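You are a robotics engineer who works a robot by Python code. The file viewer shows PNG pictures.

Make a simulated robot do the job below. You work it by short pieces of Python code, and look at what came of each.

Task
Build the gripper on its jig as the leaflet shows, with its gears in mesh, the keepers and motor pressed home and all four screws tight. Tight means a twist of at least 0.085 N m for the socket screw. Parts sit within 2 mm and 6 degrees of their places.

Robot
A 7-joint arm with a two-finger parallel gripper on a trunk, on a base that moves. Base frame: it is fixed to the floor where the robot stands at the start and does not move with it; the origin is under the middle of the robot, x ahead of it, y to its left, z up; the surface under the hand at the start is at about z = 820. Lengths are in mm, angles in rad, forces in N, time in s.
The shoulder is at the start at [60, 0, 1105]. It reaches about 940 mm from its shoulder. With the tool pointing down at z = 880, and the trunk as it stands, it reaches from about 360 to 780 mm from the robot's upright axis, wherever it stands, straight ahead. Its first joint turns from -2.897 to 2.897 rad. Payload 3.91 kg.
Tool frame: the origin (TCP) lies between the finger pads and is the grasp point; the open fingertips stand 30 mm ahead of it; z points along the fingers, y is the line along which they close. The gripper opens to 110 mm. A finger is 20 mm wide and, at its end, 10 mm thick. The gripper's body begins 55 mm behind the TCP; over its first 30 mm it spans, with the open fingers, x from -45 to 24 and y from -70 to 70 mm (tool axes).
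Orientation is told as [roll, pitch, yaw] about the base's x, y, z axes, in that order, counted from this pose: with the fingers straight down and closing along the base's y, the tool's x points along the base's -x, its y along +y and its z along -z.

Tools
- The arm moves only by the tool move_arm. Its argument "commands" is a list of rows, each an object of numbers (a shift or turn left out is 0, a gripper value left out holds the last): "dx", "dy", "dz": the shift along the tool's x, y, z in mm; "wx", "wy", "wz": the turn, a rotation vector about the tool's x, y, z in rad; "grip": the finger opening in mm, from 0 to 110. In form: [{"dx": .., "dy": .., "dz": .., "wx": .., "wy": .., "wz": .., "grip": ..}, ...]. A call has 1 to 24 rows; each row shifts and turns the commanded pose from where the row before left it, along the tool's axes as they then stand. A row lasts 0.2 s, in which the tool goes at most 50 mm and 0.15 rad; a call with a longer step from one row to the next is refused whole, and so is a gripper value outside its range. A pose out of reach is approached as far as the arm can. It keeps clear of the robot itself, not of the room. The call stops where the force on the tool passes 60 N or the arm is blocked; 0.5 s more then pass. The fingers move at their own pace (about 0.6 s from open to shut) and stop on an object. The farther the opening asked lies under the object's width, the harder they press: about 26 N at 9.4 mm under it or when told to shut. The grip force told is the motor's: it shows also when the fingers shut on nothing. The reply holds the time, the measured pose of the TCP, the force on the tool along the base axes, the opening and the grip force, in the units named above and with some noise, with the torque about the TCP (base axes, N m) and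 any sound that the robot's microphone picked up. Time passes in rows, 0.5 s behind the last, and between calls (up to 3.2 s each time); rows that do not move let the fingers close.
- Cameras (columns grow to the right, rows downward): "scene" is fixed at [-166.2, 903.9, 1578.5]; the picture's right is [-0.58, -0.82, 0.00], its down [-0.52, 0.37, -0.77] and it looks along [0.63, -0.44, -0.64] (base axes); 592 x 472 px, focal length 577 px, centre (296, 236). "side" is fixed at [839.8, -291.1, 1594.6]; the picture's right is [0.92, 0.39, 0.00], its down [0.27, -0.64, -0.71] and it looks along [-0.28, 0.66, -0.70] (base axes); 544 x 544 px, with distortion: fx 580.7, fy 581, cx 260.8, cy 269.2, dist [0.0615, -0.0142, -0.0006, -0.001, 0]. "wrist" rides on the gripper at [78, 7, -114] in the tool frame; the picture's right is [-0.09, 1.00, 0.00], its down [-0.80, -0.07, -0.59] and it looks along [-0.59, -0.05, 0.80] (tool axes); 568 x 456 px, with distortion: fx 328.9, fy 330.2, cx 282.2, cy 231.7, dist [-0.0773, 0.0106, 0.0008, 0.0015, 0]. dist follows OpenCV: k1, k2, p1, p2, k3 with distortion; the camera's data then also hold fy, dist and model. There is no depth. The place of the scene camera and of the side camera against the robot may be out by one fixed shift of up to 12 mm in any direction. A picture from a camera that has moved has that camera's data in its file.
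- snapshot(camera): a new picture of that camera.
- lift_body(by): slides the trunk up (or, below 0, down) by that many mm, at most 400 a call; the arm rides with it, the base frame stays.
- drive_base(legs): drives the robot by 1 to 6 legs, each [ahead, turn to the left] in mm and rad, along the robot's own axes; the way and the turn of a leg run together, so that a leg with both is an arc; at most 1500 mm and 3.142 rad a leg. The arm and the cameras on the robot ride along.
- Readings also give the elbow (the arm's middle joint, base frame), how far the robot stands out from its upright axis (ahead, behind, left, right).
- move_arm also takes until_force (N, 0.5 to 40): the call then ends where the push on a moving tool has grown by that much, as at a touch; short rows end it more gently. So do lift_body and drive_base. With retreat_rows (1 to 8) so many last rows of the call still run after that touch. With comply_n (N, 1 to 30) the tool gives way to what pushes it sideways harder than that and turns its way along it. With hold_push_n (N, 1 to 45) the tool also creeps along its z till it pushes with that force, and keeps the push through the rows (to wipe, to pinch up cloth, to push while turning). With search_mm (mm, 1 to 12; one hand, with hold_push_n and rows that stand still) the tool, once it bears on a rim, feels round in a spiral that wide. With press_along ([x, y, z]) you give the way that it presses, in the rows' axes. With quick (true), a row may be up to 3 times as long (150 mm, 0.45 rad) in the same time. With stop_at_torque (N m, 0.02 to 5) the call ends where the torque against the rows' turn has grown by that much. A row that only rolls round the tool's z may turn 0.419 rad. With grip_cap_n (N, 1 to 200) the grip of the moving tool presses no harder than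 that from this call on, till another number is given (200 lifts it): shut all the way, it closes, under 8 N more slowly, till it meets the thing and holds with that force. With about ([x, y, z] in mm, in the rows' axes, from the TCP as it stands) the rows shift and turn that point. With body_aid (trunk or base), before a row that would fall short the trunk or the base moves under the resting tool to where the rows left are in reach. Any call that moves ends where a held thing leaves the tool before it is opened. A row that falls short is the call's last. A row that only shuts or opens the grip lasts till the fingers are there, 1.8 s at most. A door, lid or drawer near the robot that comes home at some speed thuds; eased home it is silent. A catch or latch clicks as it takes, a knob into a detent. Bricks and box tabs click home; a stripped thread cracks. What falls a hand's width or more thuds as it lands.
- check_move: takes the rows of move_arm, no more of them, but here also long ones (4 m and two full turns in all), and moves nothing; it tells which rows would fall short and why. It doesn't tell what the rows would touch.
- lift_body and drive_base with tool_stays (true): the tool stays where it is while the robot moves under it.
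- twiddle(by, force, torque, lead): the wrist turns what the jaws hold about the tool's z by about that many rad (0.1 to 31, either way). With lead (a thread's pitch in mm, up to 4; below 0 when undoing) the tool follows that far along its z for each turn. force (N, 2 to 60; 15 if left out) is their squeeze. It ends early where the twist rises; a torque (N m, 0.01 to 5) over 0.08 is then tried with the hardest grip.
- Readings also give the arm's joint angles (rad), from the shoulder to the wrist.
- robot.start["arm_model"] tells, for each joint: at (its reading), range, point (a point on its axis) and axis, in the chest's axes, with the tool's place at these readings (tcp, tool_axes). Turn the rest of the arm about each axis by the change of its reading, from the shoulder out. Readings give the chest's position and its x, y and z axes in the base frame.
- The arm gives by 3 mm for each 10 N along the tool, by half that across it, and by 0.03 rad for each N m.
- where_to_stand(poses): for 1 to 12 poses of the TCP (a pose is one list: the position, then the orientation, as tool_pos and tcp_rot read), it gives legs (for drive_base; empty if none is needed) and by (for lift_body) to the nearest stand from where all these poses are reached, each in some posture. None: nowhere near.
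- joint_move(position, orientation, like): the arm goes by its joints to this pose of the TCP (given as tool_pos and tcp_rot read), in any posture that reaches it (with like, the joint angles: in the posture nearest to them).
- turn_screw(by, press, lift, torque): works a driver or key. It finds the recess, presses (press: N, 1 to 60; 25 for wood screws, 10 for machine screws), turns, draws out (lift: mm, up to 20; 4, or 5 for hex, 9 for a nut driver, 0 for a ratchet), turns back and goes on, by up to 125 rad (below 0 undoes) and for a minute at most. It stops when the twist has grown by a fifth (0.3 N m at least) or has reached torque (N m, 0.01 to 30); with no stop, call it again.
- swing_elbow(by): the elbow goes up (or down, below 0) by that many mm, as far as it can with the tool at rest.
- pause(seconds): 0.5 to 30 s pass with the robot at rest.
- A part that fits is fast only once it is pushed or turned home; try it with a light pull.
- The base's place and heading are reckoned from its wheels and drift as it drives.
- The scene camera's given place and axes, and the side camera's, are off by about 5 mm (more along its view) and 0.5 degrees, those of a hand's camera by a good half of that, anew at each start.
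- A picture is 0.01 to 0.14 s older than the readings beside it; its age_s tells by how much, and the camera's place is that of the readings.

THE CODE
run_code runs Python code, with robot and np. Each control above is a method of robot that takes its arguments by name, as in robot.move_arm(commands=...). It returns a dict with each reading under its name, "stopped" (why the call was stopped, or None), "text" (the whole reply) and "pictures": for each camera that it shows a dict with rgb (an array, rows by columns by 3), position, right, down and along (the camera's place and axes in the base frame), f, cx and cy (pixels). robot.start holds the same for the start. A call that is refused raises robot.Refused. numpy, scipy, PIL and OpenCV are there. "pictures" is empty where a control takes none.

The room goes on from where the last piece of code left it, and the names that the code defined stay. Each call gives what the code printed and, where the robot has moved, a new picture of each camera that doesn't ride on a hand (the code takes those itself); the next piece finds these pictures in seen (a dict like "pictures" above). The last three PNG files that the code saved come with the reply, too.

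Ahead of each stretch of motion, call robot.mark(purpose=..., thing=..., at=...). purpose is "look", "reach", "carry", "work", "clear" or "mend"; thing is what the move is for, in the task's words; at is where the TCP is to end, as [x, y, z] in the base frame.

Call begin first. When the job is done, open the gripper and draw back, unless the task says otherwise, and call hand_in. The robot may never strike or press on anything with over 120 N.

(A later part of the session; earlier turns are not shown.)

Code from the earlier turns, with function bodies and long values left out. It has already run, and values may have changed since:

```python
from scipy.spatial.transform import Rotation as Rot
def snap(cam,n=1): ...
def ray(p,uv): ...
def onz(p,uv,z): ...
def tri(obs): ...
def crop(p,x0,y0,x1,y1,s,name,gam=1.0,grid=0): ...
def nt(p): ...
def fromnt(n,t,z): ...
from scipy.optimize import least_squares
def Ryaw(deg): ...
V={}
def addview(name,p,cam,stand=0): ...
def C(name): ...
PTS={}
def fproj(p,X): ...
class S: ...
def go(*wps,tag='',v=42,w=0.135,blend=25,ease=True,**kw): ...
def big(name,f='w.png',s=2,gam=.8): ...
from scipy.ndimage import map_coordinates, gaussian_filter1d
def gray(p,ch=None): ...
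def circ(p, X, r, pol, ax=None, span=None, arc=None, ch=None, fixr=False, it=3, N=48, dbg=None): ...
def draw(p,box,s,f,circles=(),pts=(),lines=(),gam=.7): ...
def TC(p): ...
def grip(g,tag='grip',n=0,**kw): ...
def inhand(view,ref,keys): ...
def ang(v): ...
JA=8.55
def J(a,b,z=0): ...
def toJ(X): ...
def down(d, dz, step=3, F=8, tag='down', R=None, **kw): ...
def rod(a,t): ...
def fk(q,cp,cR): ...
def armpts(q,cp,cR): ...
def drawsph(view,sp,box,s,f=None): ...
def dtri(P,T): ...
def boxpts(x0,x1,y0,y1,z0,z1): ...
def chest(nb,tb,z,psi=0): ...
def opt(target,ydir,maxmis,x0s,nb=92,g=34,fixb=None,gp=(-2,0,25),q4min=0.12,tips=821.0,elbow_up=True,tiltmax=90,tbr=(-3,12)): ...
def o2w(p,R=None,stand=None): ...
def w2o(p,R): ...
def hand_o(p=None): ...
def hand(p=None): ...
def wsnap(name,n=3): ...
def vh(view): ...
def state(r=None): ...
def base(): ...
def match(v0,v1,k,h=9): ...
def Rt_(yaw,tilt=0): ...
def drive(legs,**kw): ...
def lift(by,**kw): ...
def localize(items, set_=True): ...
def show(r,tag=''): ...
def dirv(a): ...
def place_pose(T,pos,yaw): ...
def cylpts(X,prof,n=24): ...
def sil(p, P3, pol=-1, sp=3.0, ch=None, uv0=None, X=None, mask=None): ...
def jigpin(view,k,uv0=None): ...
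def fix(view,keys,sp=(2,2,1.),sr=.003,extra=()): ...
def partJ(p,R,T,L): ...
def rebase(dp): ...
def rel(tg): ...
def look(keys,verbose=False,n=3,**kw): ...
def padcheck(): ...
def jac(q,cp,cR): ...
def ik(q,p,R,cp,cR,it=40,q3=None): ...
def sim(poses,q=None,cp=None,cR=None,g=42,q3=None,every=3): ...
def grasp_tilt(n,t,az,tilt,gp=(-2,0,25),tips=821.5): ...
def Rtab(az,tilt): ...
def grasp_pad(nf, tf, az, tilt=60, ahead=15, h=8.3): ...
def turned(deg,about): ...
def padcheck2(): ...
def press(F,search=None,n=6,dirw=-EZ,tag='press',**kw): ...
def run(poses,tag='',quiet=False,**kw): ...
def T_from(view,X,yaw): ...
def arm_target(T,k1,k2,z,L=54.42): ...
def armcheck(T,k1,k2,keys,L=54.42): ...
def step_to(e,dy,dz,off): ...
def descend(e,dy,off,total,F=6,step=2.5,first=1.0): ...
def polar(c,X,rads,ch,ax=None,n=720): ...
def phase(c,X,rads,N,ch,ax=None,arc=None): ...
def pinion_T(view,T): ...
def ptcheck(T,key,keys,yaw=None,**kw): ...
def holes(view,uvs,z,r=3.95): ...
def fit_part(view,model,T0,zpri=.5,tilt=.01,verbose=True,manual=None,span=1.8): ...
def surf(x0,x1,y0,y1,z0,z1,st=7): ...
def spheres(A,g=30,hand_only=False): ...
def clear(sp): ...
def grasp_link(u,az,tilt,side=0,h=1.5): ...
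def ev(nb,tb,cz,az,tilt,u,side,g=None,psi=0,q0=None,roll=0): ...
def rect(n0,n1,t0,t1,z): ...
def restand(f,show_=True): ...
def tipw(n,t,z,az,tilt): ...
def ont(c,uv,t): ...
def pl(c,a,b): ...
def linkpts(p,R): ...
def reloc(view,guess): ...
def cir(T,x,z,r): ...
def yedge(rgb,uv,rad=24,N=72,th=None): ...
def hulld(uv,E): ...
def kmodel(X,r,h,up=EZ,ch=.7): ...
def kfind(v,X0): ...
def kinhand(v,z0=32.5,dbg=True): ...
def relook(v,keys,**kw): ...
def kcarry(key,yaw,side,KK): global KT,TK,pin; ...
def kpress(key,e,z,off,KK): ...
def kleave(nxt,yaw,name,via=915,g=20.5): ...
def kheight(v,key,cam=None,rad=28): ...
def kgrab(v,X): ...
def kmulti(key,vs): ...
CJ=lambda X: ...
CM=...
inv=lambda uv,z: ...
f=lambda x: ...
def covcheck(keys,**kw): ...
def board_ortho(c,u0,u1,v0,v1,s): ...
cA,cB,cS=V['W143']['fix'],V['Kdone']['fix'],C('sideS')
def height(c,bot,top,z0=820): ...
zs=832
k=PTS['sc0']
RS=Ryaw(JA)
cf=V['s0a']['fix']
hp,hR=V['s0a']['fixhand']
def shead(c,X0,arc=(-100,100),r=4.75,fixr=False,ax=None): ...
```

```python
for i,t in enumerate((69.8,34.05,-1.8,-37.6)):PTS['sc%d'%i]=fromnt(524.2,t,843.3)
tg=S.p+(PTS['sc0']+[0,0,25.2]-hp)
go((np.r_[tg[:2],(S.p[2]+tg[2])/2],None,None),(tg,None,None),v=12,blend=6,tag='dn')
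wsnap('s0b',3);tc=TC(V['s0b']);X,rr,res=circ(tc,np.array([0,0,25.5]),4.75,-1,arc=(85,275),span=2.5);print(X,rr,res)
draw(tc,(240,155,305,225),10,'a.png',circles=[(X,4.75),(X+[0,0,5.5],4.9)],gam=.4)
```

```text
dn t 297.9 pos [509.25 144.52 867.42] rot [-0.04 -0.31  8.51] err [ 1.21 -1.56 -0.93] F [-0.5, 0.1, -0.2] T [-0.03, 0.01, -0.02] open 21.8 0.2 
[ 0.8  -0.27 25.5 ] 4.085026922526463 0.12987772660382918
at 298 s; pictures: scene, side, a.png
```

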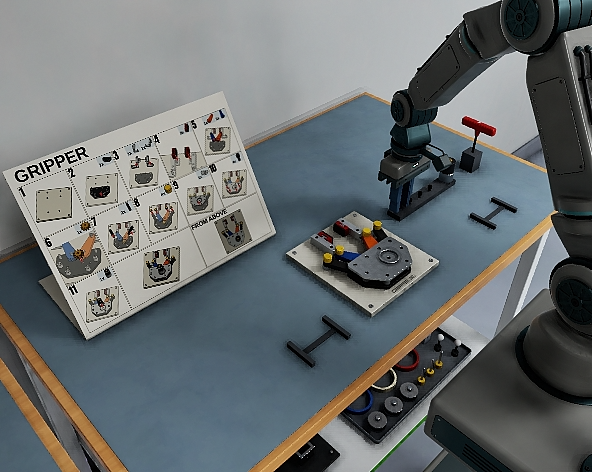

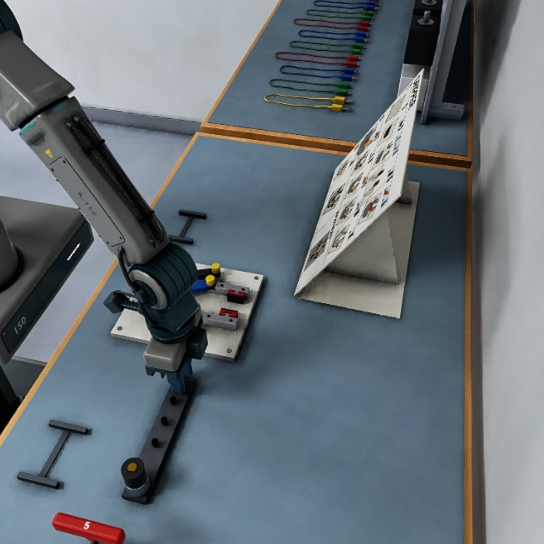

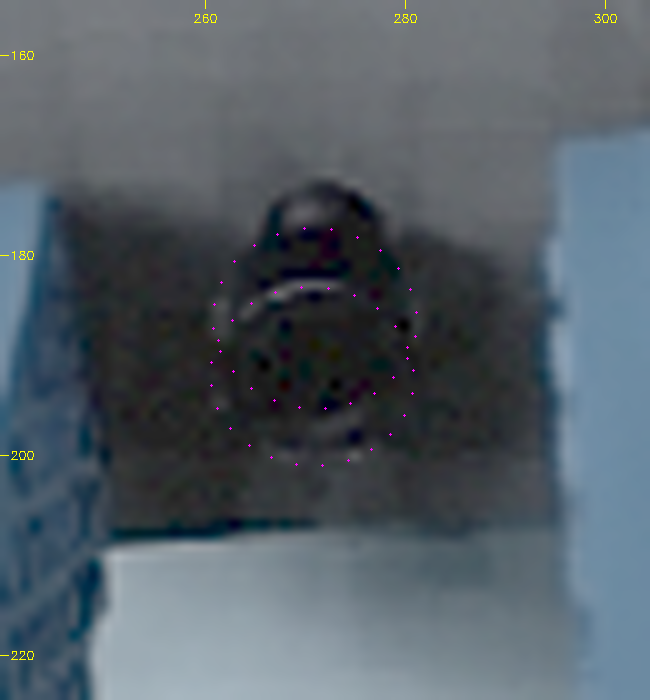

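```python
relook('s0b',['R_h1','R_h2'],sp=(2,2,1),sr=.001);hp,hR=V['s0b']['fixhand'];d=hR.T@(PTS['sc0']-hp);print(d)
run([(S.p+S.R@[1.0,0,0],S.R,None)],'shift')
grip(0)
z_grip=hand()[0][2]
robot.mark(purpose='carry',thing='socket screw',at=[float(x) for x in PTS['C_s1']+[0,0,38]])
go((S.p+[0,0,28],None,None),v=14,tag='lift')
wsnap('s0c',4);crop(V['s0c'],240,140,305,225,11,'a.png',.45,10)
p=snap('side',6);addview('side_s0',p,'side');crop(p,150,345,215,400,14,'b.png',.55,10)
```

```text
R_h1 [-0.44  0.52] r 3.27 res 0.12 True
   R_h2 [0.44 1.45] r 4.22 res 0.17 False
fix [ 0.47 -0.45 -0.06] [-0. -0. -0.] res [-0.  0.]
[ 1.4   3.13 24.05]
shift t 298.4 pos [507.75 145.79 868.16] rot [-0.08 -0.26  8.49] err [ 0.7  -0.13 -0.19] F [0.3, -0.4, -0.5] T [-0.03, -0.02, -0.02] open 21.8 0.0 
grip t 299.0 pos [507.85 145.78 868.06] rot [-0.08 -0.26  8.49] err [ 0.8  -0.14 -0.29] F [-0.1, -0.4, 0.1] T [0.01, 0.05, 0.0] open 8.3 26.1 
   > mean force: [-0.19, 0.31, -0.14]
lift t 300.2 pos [507.27 145.23 897.67] rot [-0.05 -0.27  8.48] err [ 0.22 -0.69  1.32] F [-0.7, 0.2, -0.3] T [0.02, 0.0, 0.0] open 8.3 26.2
at 300 s; pictures: scene, side, a.png, b.png
```

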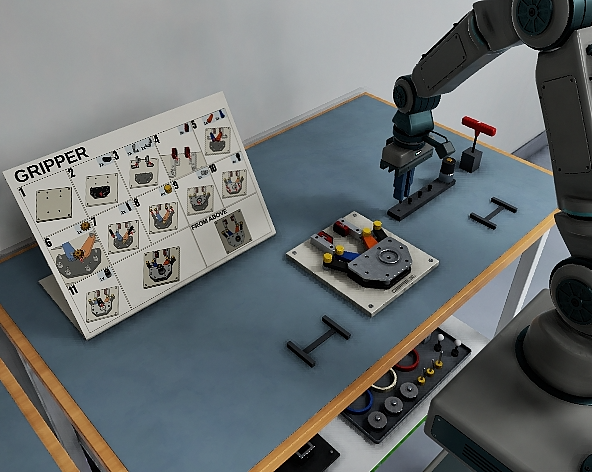

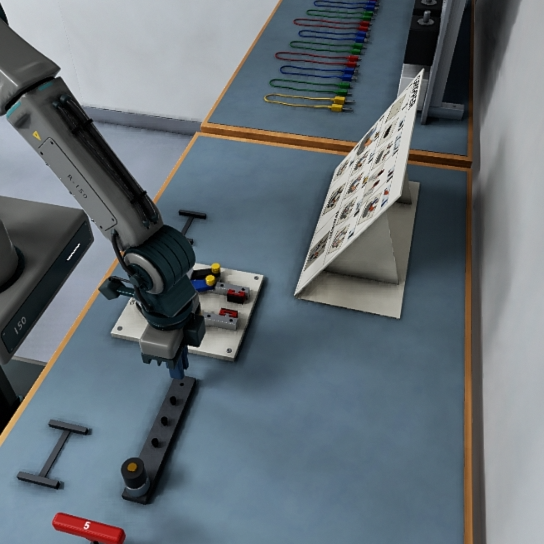

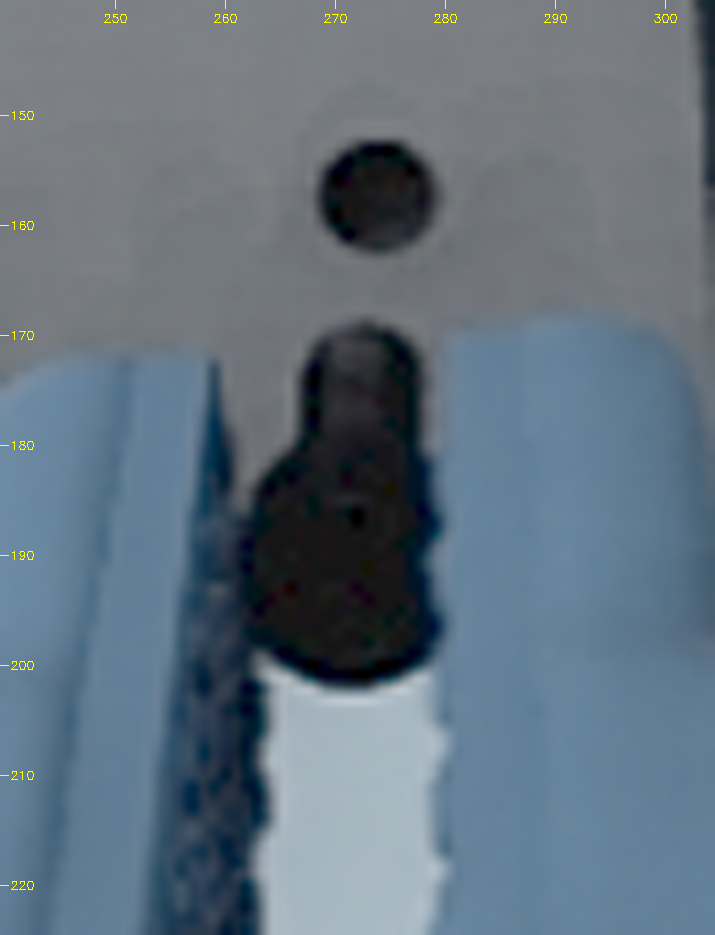

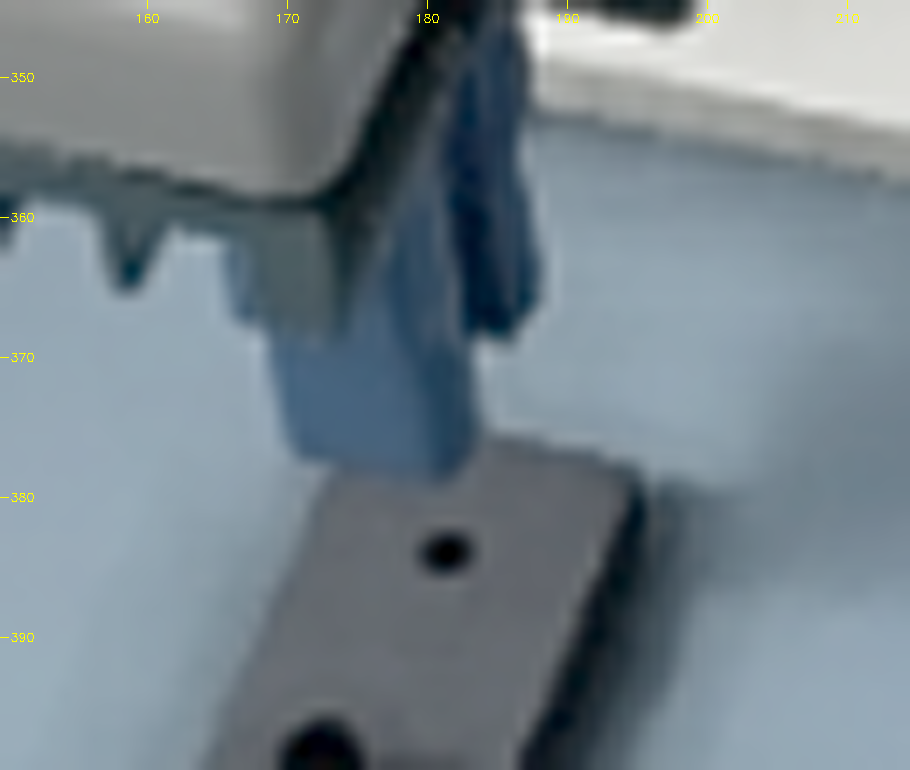

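```python
tc=TC(V['s0c']);zt=z_grip-843.3;print(zt)
F=onz(tc,(271.4,202.2),zt+.4);print('far edge',F)
for rh in(4.6,4.9):
    cx=F[0]+rh;v=ray(tc,(272.3,168.9))[0];o=tc['position'];P=o+v*(cx+2.8-o[0])/v[0];print(rh,'centre x',cx,'tip',P,'length from head top',P[2]-zt)
print(onz(tc,(267,176),40),onz(tc,(278.2,176),40))
c=C('s0c');print(circ(c,onz(c,(273.8,157.3),830.5),3.2,-1))
```

```text
24.764534670185753
far edge [-4.39 -0.48 25.16]
4.6 centre x 0.21407062200305482 tip [ 3.01  0.28 45.47] length from head top 20.705396855361826
4.9 centre x 0.5140706220030555 tip [ 3.31  0.32 44.85] length from head top 20.08068604581713
[ 2.01 -2.38 40.  ] [ 1.51  3.21 40.  ]
(array([507.89, 145.66, 830.5 ]), np.float64(3.213650513147728), np.float64(0.030479717186828195))
at 300 s; pictures: none, as the robot has not moved
```

```python
for k,(X,r,pol) in CM.items():PTS['C_'+k]=J(X[0]+.1,X[1]-.3,856)
TS=(np.array([[-1.,0,0],[0,1,0],[0,0,-1]]),np.array([.4,.2,45.2]))
def scarry(key,R=None):
    R=RS if R is None else R
    tg=PTS[key]+[0,0,5]-R@TS[1];d=(S.p-tg)*[1,1,0];d/=np.linalg.norm(d)
    go((np.r_[(S.p-25*d)[:2],920],None,None),(np.r_[(tg+16*d)[:2],921],R,None),(tg,R,None),v=40,blend=22)
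KV=['C_p1','C_p2','C_p3','C_p4','C_s1','C_s2','C_s3','C_s4','C_pp']
scarry('C_s1')
e,dy,z,off=ptcheck(TS,'C_s1',['C_p2','C_p3','C_p4','C_s2','C_s3','C_s4','C_pp']);big(S.v)
```

```text
t 302.3 pos [378.43 348.21 905.35] rot [-0.15 -0.39  8.47] err [-0.22 -0.72 -0.85] F [1.3, -0.6, 0.9] T [0.01, -0.01, 0.0] open 8.3 25.9 
fix [ 0.1   1.66 -0.4 ] [ 0.07  0.04 -0.24] res [ 0.3  0.   0.  -0.  -0.2 -0.2  0.   0.3  0.1 -0.  -0.   0.  -0.3 -0.1]
part [  6.21  50.39 859.76] e [-0.31 -0.89] dyaw 0.00
at 302 s; pictures: scene, side, w.png
```

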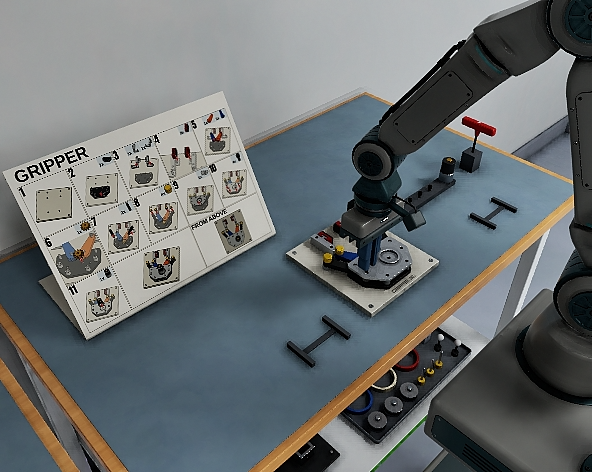

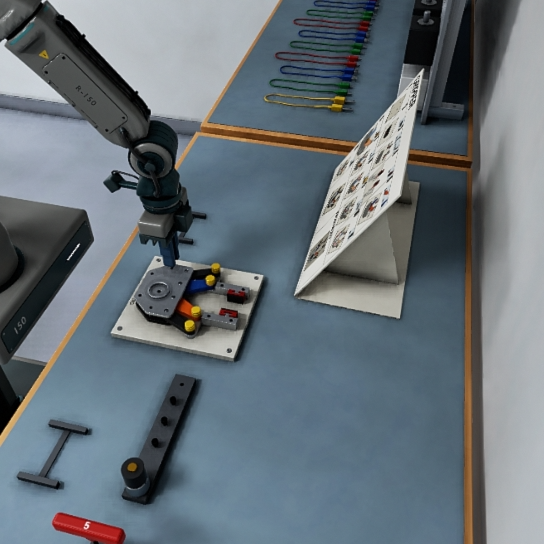

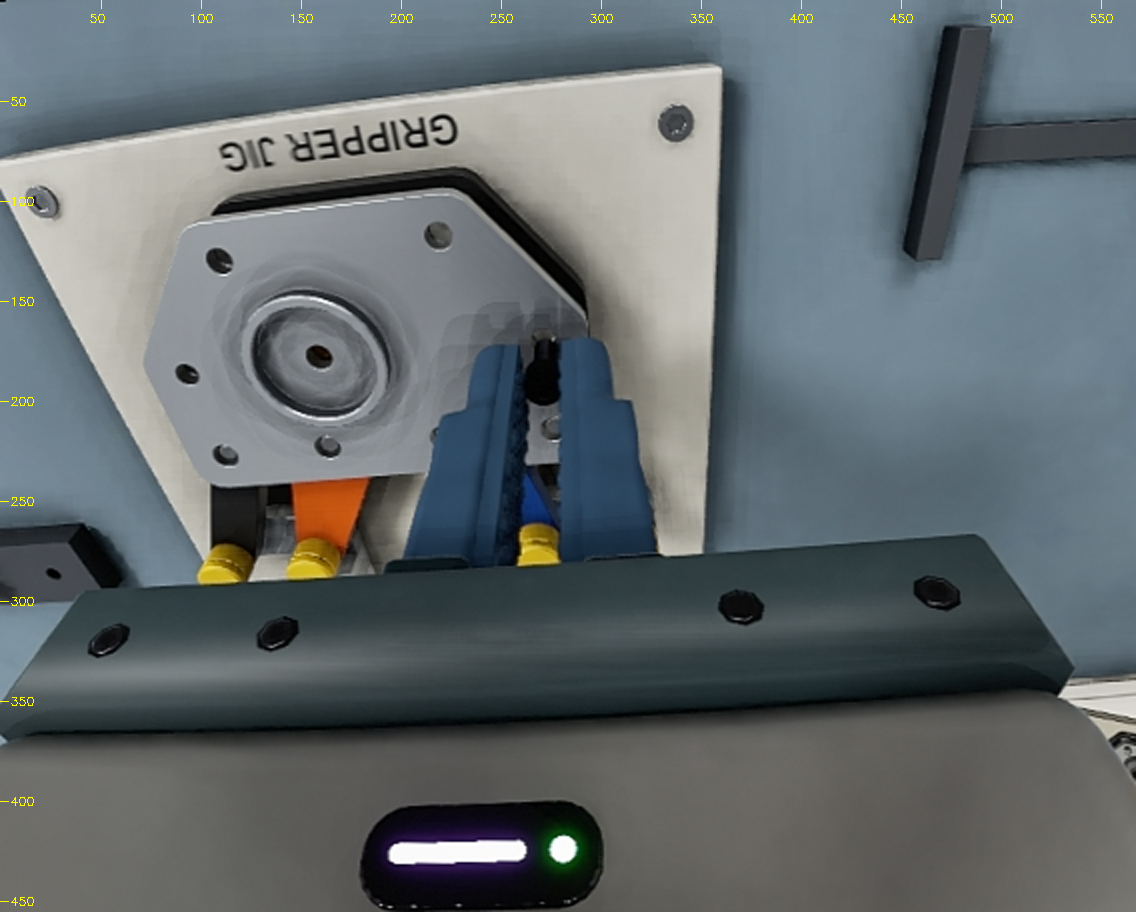

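```python
KS=['C_p3','C_p4','C_s2','C_s3','C_s4','C_pp']
run([(*step_to(e*.8,0,z-857.8,off),None)],'align')
e,dy,z,off=ptcheck(TS,'C_s1',KS)
if np.linalg.norm(e)<1.0:
    r=descend(e*.7,0,off,z-843,F=3,first=.3,step=1.5)
    e,dy,z,off=ptcheck(TS,'C_s1',KS)
crop(V[S.v],240,140,305,225,11,'a.png',.45,10)
```

```text
align t 302.8 pos [378.82 348.21 903.19] rot [-0.01 -0.36  8.5 ] err [ 0.31  0.02 -1.05] F [-0.2, 0.3, 0.6] T [-0.01, 0.0, -0.04] open 8.3 26.0 
fix [-0.39  1.1   0.05] [ 0.03  0.02 -0.28] res [ 0.2 -0.  -0.2 -0.1  0.1  0.2  0.  -0.1 -0.   0.  -0.2 -0.1]
part [  6.02  49.92 858.04] e [-0.12 -0.42] dyaw 0.00
down t 305.4 pos [378.22 348.35 893.61] rot [-0.13 -0.29  8.49] err [-0.25  0.46 -1.05] F [0.3, 0.2, -0.1] T [-0.04, 0.07, 0.02] open 8.3 25.9 STOP: stopped in row 11: the force on the tool changed by as much as was asked; the commanded pose now lies on the row's line, as far along as the tool got
fix [-0.04  0.78 -1.19] [ 0.08  0.01 -0.2 ] res [ 0.  -0.  -0.1 -0.   0.1  0.2  0.1 -0.1  0.1  0.  -0.2 -0.1]
part [  5.7   49.73 847.22] e [ 0.2  -0.23] dyaw 0.00
at 305 s; pictures: scene, side, a.png
```

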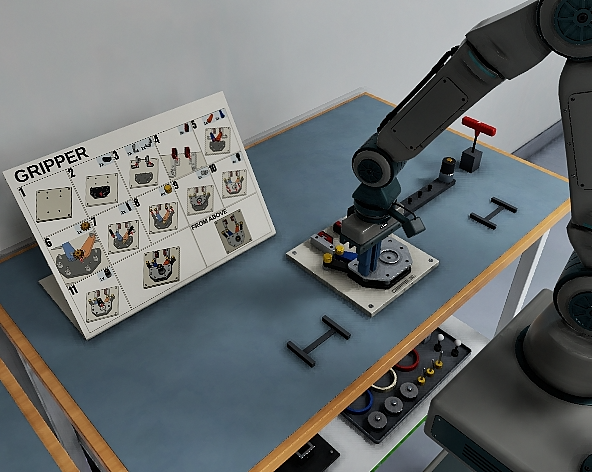

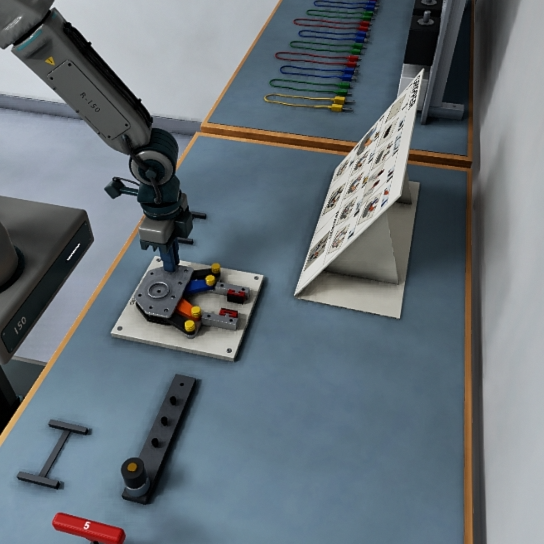

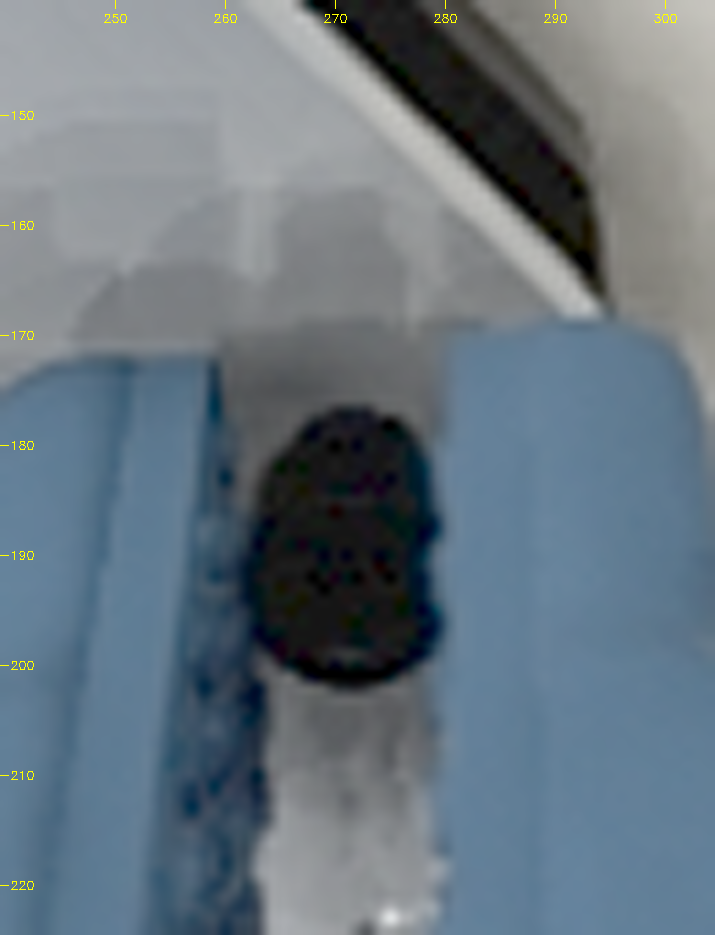

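```python
robot.mark(purpose='work',thing='socket screw',at=[float(x) for x in PTS['C_s1']+[0,0,31]])
def tw(by,**kw):
    e0=hand()[0]-S.p;t0=S.last['t'];r=robot.twiddle(by=by,**kw);S.last=r;S.p,S.R=hand();S.p=S.p-e0;S.g=r['opening'];print('dt',r['t']-t0)
    print('\n'.join(l for l in r['text'].split('\n') if not l.startswith(('elbow','chest','stands','trunk','robot x','joints allow'))));return r
def headz(key,keys):
    p,R=look(keys,sp=(2,2,1),sr=.003);cf=V[S.v]['fix'];P=PTS[key];out=[]
    d=P-cf['position'];a=ang(d);u=dirv(a);g=gray(cf);zs=np.arange(858,876,.05)
    uv=fproj(cf,np.array([np.r_[(P+4.75*u)[:2],z] for z in zs]));I=map_coordinates(g,[uv[:,1],uv[:,0]],order=1);dI=gaussian_filter1d(I,8,order=1);z=zs[dI.argmax()]+.3
    print('head top z %.2f'%z,'TCP',toJ(p)-toJ(P),'tips z %.2f'%(p[2]-30));crop(V[S.v],235,140,310,225,10,'a.png',.5,10);return z,p,R
headz('C_s1',KS)
r=tw(12.6,force=15,torque=.12,lead=1.0)
zh,p,R=headz('C_s1',KS)
```

```text
fix [-0.04  0.78 -1.19] [ 0.08  0.01 -0.2 ] res [ 0.  -0.  -0.1 -0.   0.1  0.2  0.1 -0.1  0.1  0.  -0.2 -0.1]
head top z 867.40 TCP [-0.03  0.07 36.42] tips z 862.42
dt 35.5
t: 340.9
tool_pos: [398.7, 352.1, 891.3]
tcp_rot: [0.0, 0.001, -3.052]
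ft_force: [0.3, -0.5, -0.3]
mean force: [-0.23, -0.14, 0.29]
ft_torque: [0.02, -0.01, 0.0]
opening: 15.4
grasp_force: 0.1
joint angles: [-1.098, 0.424, -0.983, 2.304, 0.578, 0.675, 2.883]
fingers rolled: 12.601
strokes: 5
   C_s2 [0.14 0.42 0.  ] r 2.68 res 0.17 DROPPED
fix [ 2.28  2.06 -1.32] [ 0.07 -0.04  0.06] res [-0.2  0.1  0.2 -0.  -0.1 -0.2 -0.1 -0.   0.2  0.1]
head top z 865.00 TCP [ 1.19  0.06 34.3 ] tips z 860.30
at 341 s; pictures: scene, side, a.png
```

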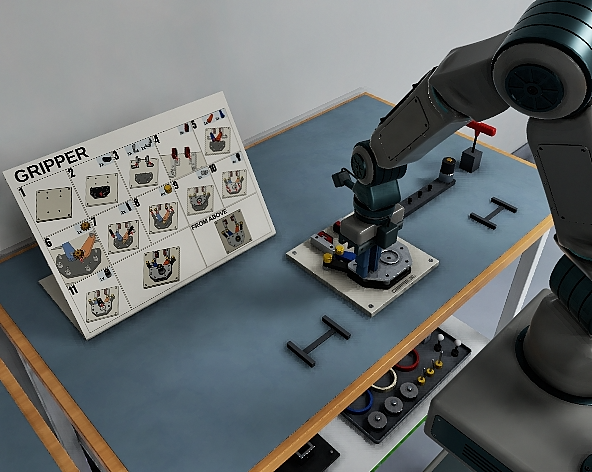

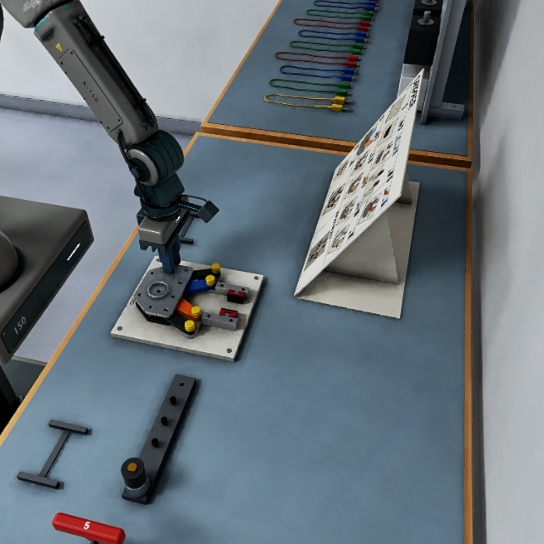

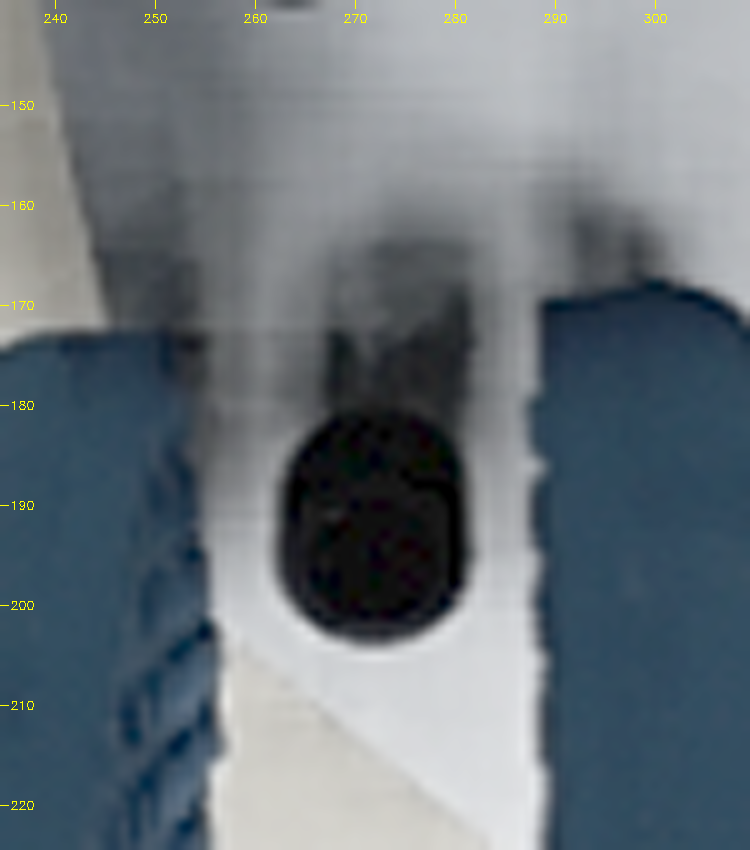

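```python
r=tw(26,force=15,torque=.12,lead=1.0)
zh,p,R=headz('C_s1',KS+['C_p2','C_p1'])
```

```text
dt 62.0
t: 402.9
tool_pos: [399.2, 352.9, 888.0]
tcp_rot: [0.002, 0.004, 2.865]
ft_force: [0.7, 0.0, 0.8]
mean force: [-0.14, -0.17, 0.31]
ft_torque: [0.0, -0.01, -0.02]
opening: 16.4
grasp_force: 0.1
joint angles: [-1.271, 0.593, -1.23, 2.311, 0.826, 0.796, 3.018]
fingers rolled: 19.199
strokes: 7
   C_p3 [3.17 3.4  0.  ] r 2.54 res 0.11 DROPPED
fix [ 0.43 -0.37  0.45] [ 0.08 -0.05  0.3 ] res [ 0.1 -0.1  0.2 -0.1 -0.1  0.  -0.1  0.   0.2  0.  -0.1 -0.  -0.1  0.2]
head top z 862.10 TCP [ 0.03  0.74 32.05] tips z 858.05
at 403 s; pictures: scene, side, a.png
```

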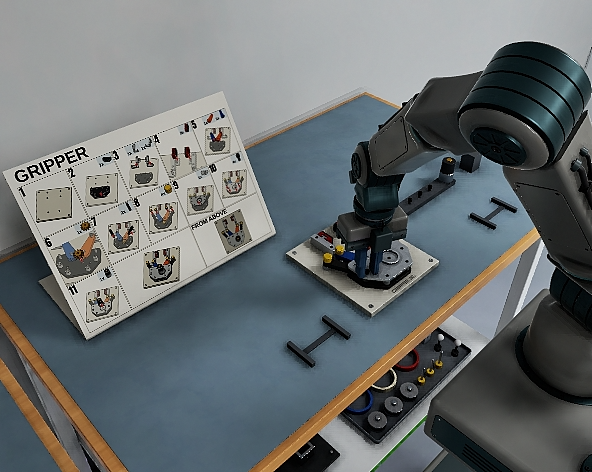

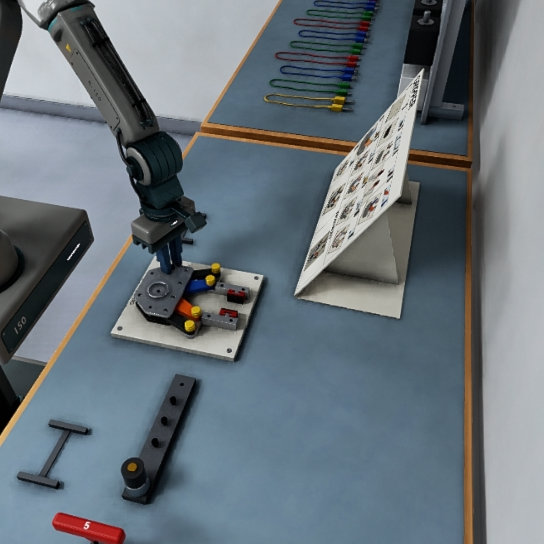

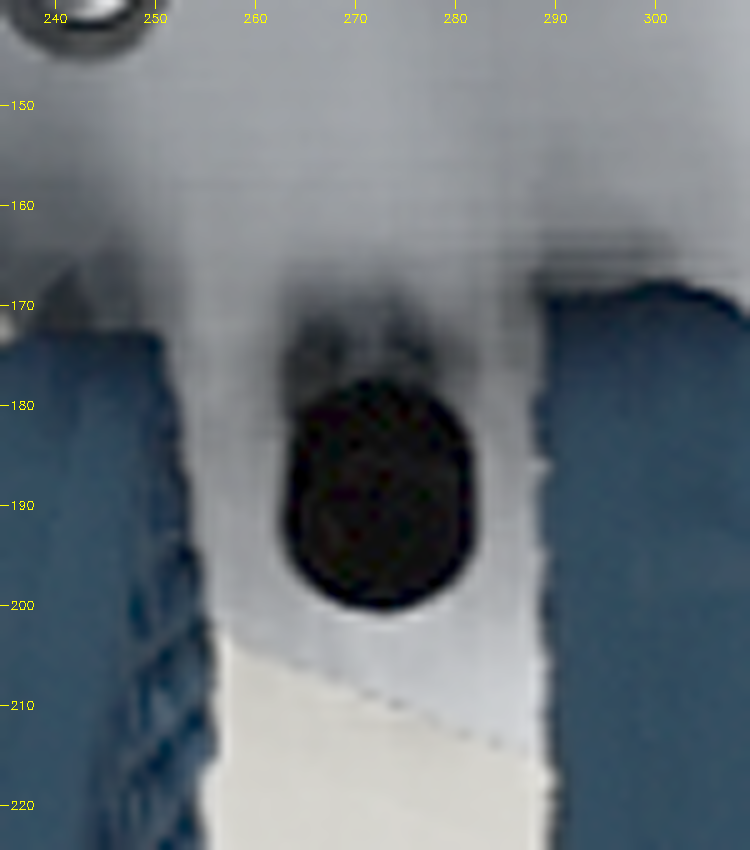

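```python
print(r['stopped'],r['elbow'])
r=tw(10,force=15,torque=.12,lead=1.0);print(r['stopped'])
zh,p,R=headz('C_s1',KS+['C_p2','C_p1'])
```

```text
None [140.6, 432.4, 1317.8]
dt 45.5
t: 448.4
tool_pos: [399.8, 351.1, 887.6]
tcp_rot: [0.006, -0.002, -0.853]
ft_force: [-0.2, -0.5, -0.5]
mean force: [-0.06, -0.24, 0.13]
ft_torque: [0.0, 0.02, 0.04]
opening: 16.3
grasp_force: 0.1
joint angles: [-0.749, 0.302, -0.565, 2.311, 0.293, 0.588, 0.953]
fingers rolled: 10.001
strokes: 5
None
   C_pp [ 1.62 -0.07  0.  ] r 2.80 res 0.20 DROPPED
   C_p1 [-1.12 -0.73  0.  ] r 4.88 res 0.12 DROPPED
fix [-0.53  1.88  1.54] [-0.11 -0.18 -0.02] res [ 1.6  2.7 -0.   0.5 -0.2  0.2  0.5 -0.5 -2.3 -0.2 -0.1 -1. ]
head top z 861.50 TCP [ 0.14  1.27 34.02] tips z 860.02
at 448 s; pictures: scene, side, a.png
```

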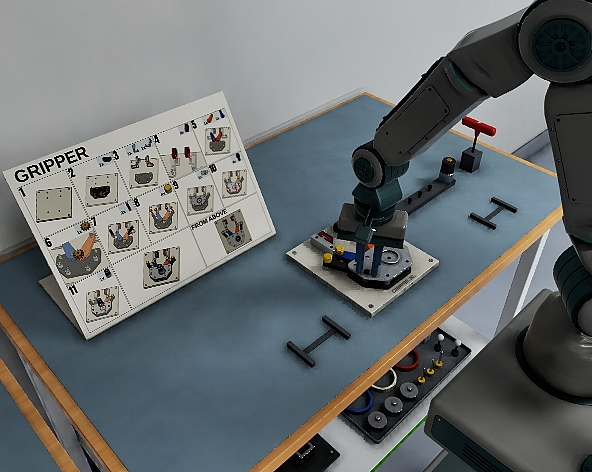

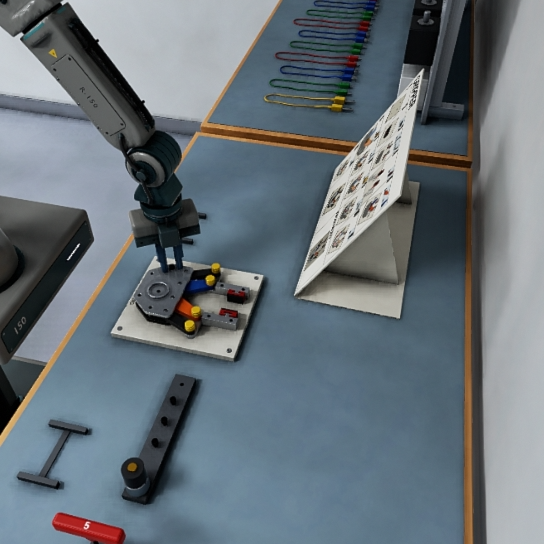

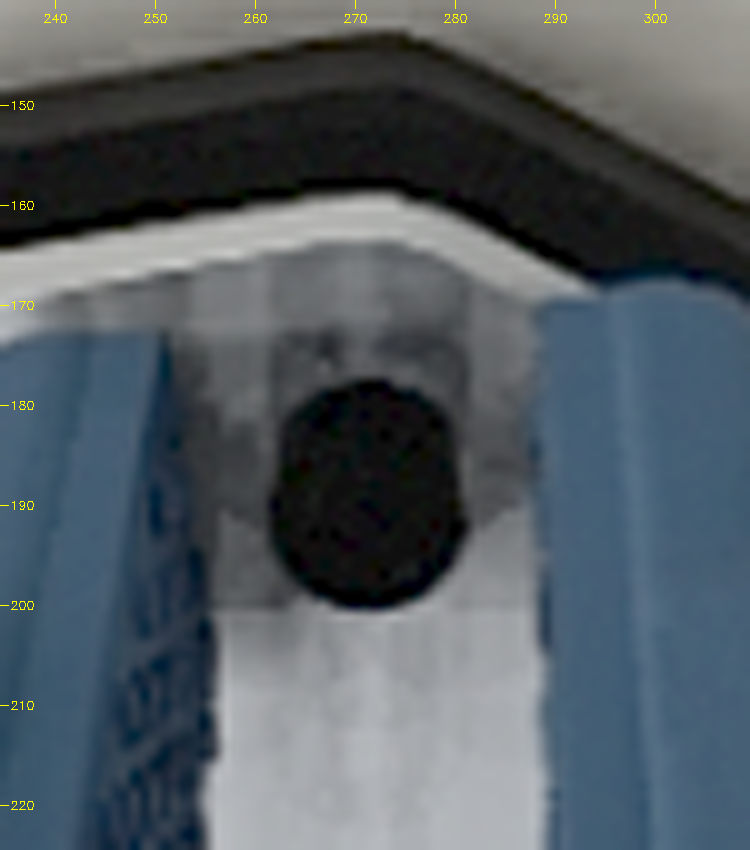

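```python
def sfetch(i,up=26):
    global z_grip,TS
    k=PTS['sc%d'%i];robot.mark(purpose='reach',thing='socket screw',at=[float(k[0]),float(k[1]),868.])
    d=(k-S.p)*[1,1,0];d/=np.linalg.norm(d)
    go((S.p+[0,0,up],None,None),(np.r_[(k-25*d)[:2],912],Rot.from_matrix(RS).as_matrix(),22),(np.r_[k[:2],884],RS,None),v=42,w=.145,blend=25)
    wsnap('sa',4);c=C('sa');hp,hR=vh('sa')
    Xs=[]
    for j in range(i,4):
        P=PTS['sc%d'%j]-[0,0,.4];a=ang(P-c['position']);X,rr,res=circ(c,P,4.7,-1,arc=(a-95,a+95),span=3,fixr=True);X,rr,res=circ(c,X,4.7,-1,arc=(a-95,a+95),span=1.5,fixr=True);Xs.append(X-P);print(j,X-P,res)
    Hs=[]
    for j in range(i):
        P=np.r_[PTS['sc%d'%j][:2],830.5];X,rr,res=circ(c,P,3.2,-1,span=3);Hs.append(X-P);print('hole',j,X-P,rr,res)
    draw(c,(120,140,480,225),3,'a.png',circles=[(PTS['sc%d'%j]+Xs[j-i],4.7) for j in range(i,4)],gam=.45)
    return k+Xs[0]*[1,1,0],hp
S.p,S.R=hand()
X,hp=sfetch(1);base()
```

```text
t 450.9 pos [512.43 112.08 884.92] rot [-0.31 -0.06  8.82] err [-0.88  0.47  0.92] F [1.3, -0.4, 0.6] T [-0.02, -0.04, 0.02] open 22.1 0.0 
1 [-1.23 -1.06  0.  ] 0.06871301960671214
2 [-0.84 -0.97  0.  ] 0.04923206481518387
3 [-0.59 -1.04  0.  ] 0.055320125558115635
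hole 0 [-1.57 -0.87  0.  ] 3.2365867946975766 0.03644795327326289
base n,t [ 18.17 200.15] z 1009.9 heading 0.330486976257216 q [ 0.05  0.52 -0.39  1.92  0.28  0.74 -0.6 ]
at 451 s; pictures: scene, side, a.png
```

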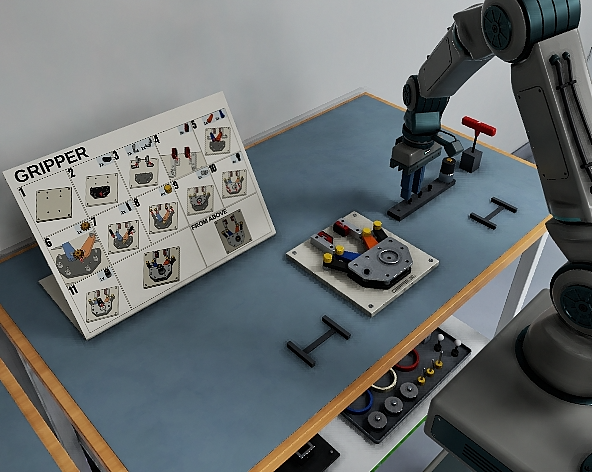

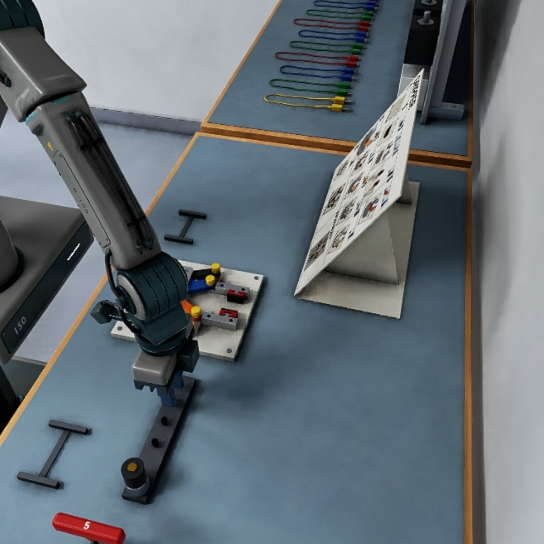

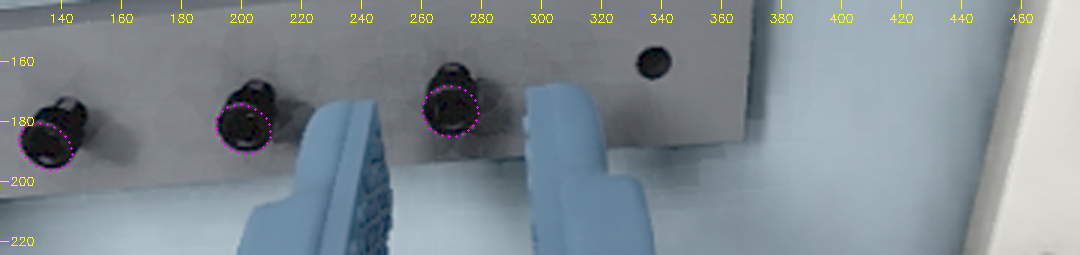

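```python
def sgrab(X,hp,key):
    global z_grip,TS
    tg=S.p+(X+[0,0,25.2]-hp)
    go((np.r_[tg[:2],(S.p[2]+tg[2])/2],None,None),(tg,None,None),v=12,blend=6,tag='dn')
    grip(0);z_grip=hand()[0][2]
    robot.mark(purpose='carry',thing='socket screw',at=[float(x) for x in PTS[key]+[0,0,37]])
    go((S.p+[0,0,24],None,None),v=14,tag='lift')
    wsnap('sc',4);tc=TC(V['sc']);g=gray(tc);zt=z_grip-843.3
    # near edge of the tip, far edge of the head, sideways middle of the shank
    vs=np.arange(160,212,.1);I=np.mean([map_coordinates(g,[vs,0*vs+u],order=1) for u in(271,272,273)],0);dI=gaussian_filter1d(I,6,order=1)
    m=vs<180;v0=vs[m][dI[m].argmin()];m=vs>192;v1=vs[m][dI[m].argmax()]
    us=np.arange(263,281,.1);I=map_coordinates(g,[0*us+v0+6,us],order=1);dI=gaussian_filter1d(I,6,order=1);um=(us[:90][dI[:90].argmin()]+us[90:][dI[90:].argmax()])/2
    tip=onz(tc,(um,v0),zt+20.4)-[2.8,0,0];hd=onz(tc,(271.4,v1),zt+.4)+[4.8,0,0];print('zt %.1f'%zt,'v',v0,v1,um,'tip',tip,'head',hd)
    TS=(TS[0],tip);crop(V['sc'],240,140,305,225,11,'a.png',.45,10)
sgrab(X,hp,'C_s2')
scarry('C_s2')
KS=['C_p3','C_p4','C_s3','C_s4','C_pp','C_p1']
e,dy,z,off=ptcheck(TS,'C_s2',KS);big(S.v)
```

```text
dn t 451.8 pos [512.22 110.89 869.23] rot [-0.3  -0.14  8.59] err [-0.75  0.82  1.64] F [0.3, -1.2, -0.5] T [0.0, -0.02, -0.01] open 22.1 0.1 
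grip t 452.4 pos [512.21 110.87 869.12] rot [-0.31 -0.13  8.58] err [-0.76  0.8   1.53] F [0.0, -0.9, 0.0] T [0.01, -0.01, 0.01] open 8.5 25.6 
   > mean force: [0.19, -0.15, -0.16]
lift t 453.5 pos [511.68 109.21 892.19] rot [-0.27 -0.11  8.49] err [-1.29 -0.86  0.6 ] F [0.7, -0.1, -0.1] T [0.02, 0.0, 0.03] open 8.5 26.1 
zt 25.8 v 170.3999999999994 203.7999999999975 273.35000000000235 tip [-1.04  0.68 46.22] head [-1.12 -0.66 26.22]
 t 455.7 pos [347.76 321.77 907.29] rot [-0.4  -0.11  8.56] err [-3.24 -0.31  0.07] F [-0.3, 0.2, 0.2] T [-0.01, 0.01, -0.01] open 8.5 26.0 
   C_p1 [-0.64  1.51  0.  ] r 4.93 res 0.13 DROPPED
fix [1.58 0.06 0.03] [-0.07  0.08  0.21] res [ 2.9 -1.1 -0.1  0.2 -0.1  0.1 -0.1  0.  -0.3  0.2]
part [-25.66  27.18 861.1 ] e [1.66 0.37] dyaw 0.00
at 456 s; pictures: scene, side, a.png, w.png
```

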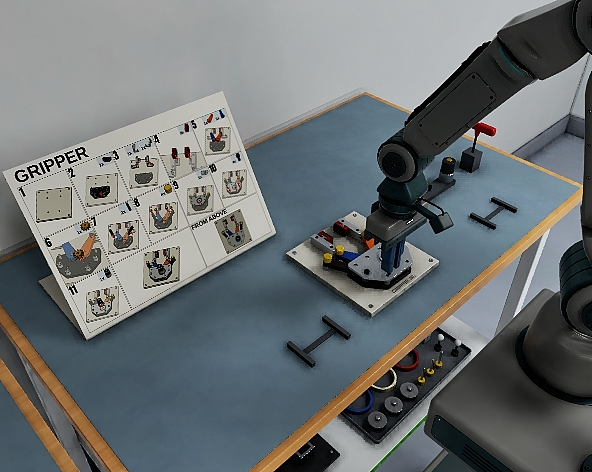

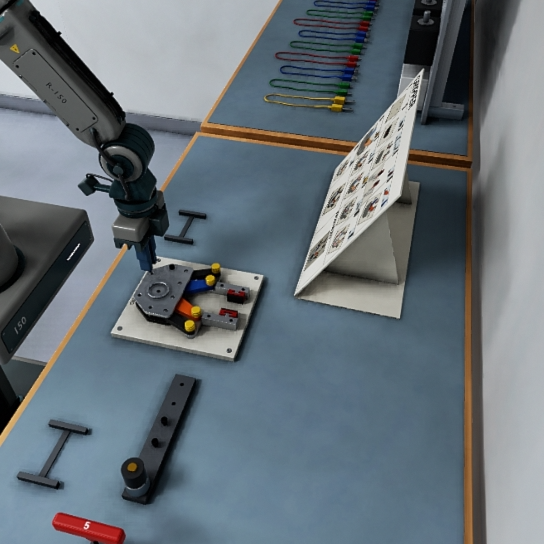

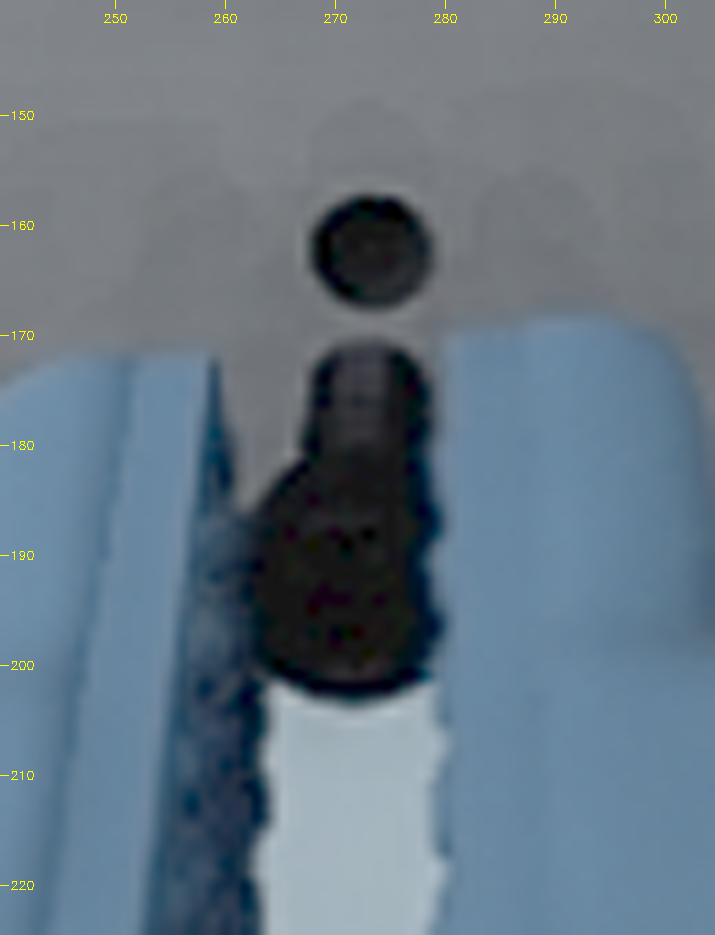

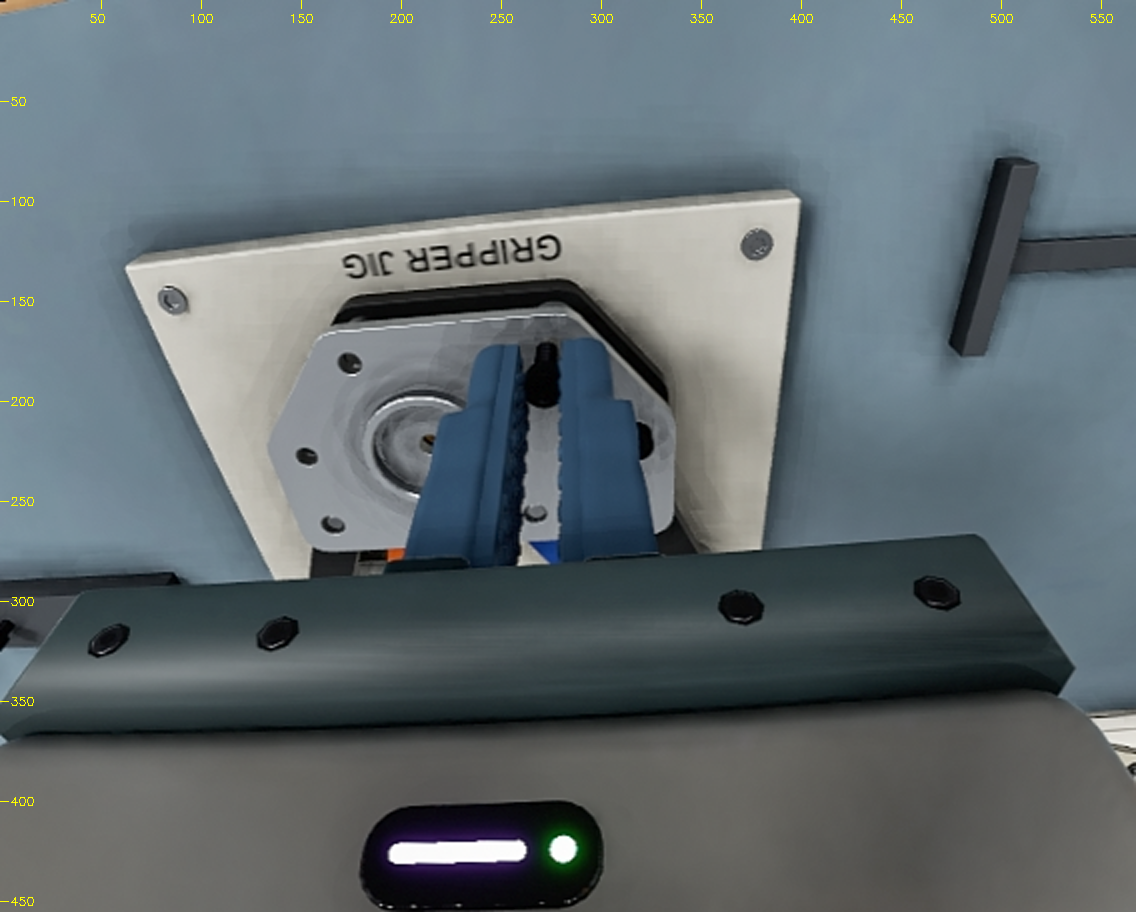

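```python
def sinsert(key,KS):
    e,dy,z,off=ptcheck(TS,key,KS)
    run([(*step_to(e*.8,0,max(0,z-858),off),None)],'align')
    e,dy,z,off=ptcheck(TS,key,KS)
    if np.linalg.norm(e)>1.1:
        run([(*step_to(e*.8,0,0,off),None)],'align');e,dy,z,off=ptcheck(TS,key,KS)
    r=descend(e*.7,0,off,z-844.5,F=3,first=.3,step=1.8)
    e,dy,z,off=ptcheck(TS,key,KS);crop(V[S.v],240,140,305,225,11,'a.png',.45,10);return e,z,off
TS=(TS[0],np.array([-.95,.45,46.2]))
KS=['C_p4','C_s3','C_s4','C_p2','screwNL']
e,z,off=sinsert('C_s2',KS)
```

```text
fix [1.09 0.54 1.57] [ 0.12  0.19 -0.08] res [ 0.1 -0.  -0.3  0.3  0.1  0.1 -0.5 -0.5  0.6  0.1]
part [-26.23  27.66 862.66] e [ 2.23 -0.11] dyaw 0.00
align t 456.4 pos [349.16 320.65 903.98] rot [-0.26 -0.11  8.48] err [-3.62 -1.62  1.43] F [0.7, -0.1, 0.3] T [0.02, 0.02, 0.0] open 8.5 25.8 
fix [1.33 2.23 0.7 ] [0.1  0.19 0.01] res [ 0.2 -0.  -0.3  0.2  0.1  0.1 -0.4 -0.6  0.4  0.1]
part [-24.52  28.07 858.49] e [ 0.52 -0.52] dyaw 0.00
down t 458.8 pos [350.15 321.83 891.75] rot [-0.29 -0.01  8.52] err [-3.04 -0.13  1.43] F [0.1, -0.4, 1.0] T [0.04, 0.01, 0.01] open 8.5 25.9 STOP: stopped in row 9: the force on the tool changed by as much as was asked; the commanded pose now lies on the row's line, as far along as the tool got
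fix [1.33 1.91 0.96] [ 0.12  0.1  -0.17] res [-0.  -0.1 -0.   0.1  0.1  0.1 -0.5 -0.2  0.3  0.1]
part [-23.42  28.75 846.51] e [-0.58 -1.2 ] dyaw 0.00
at 459 s; pictures: scene, side, a.png
```

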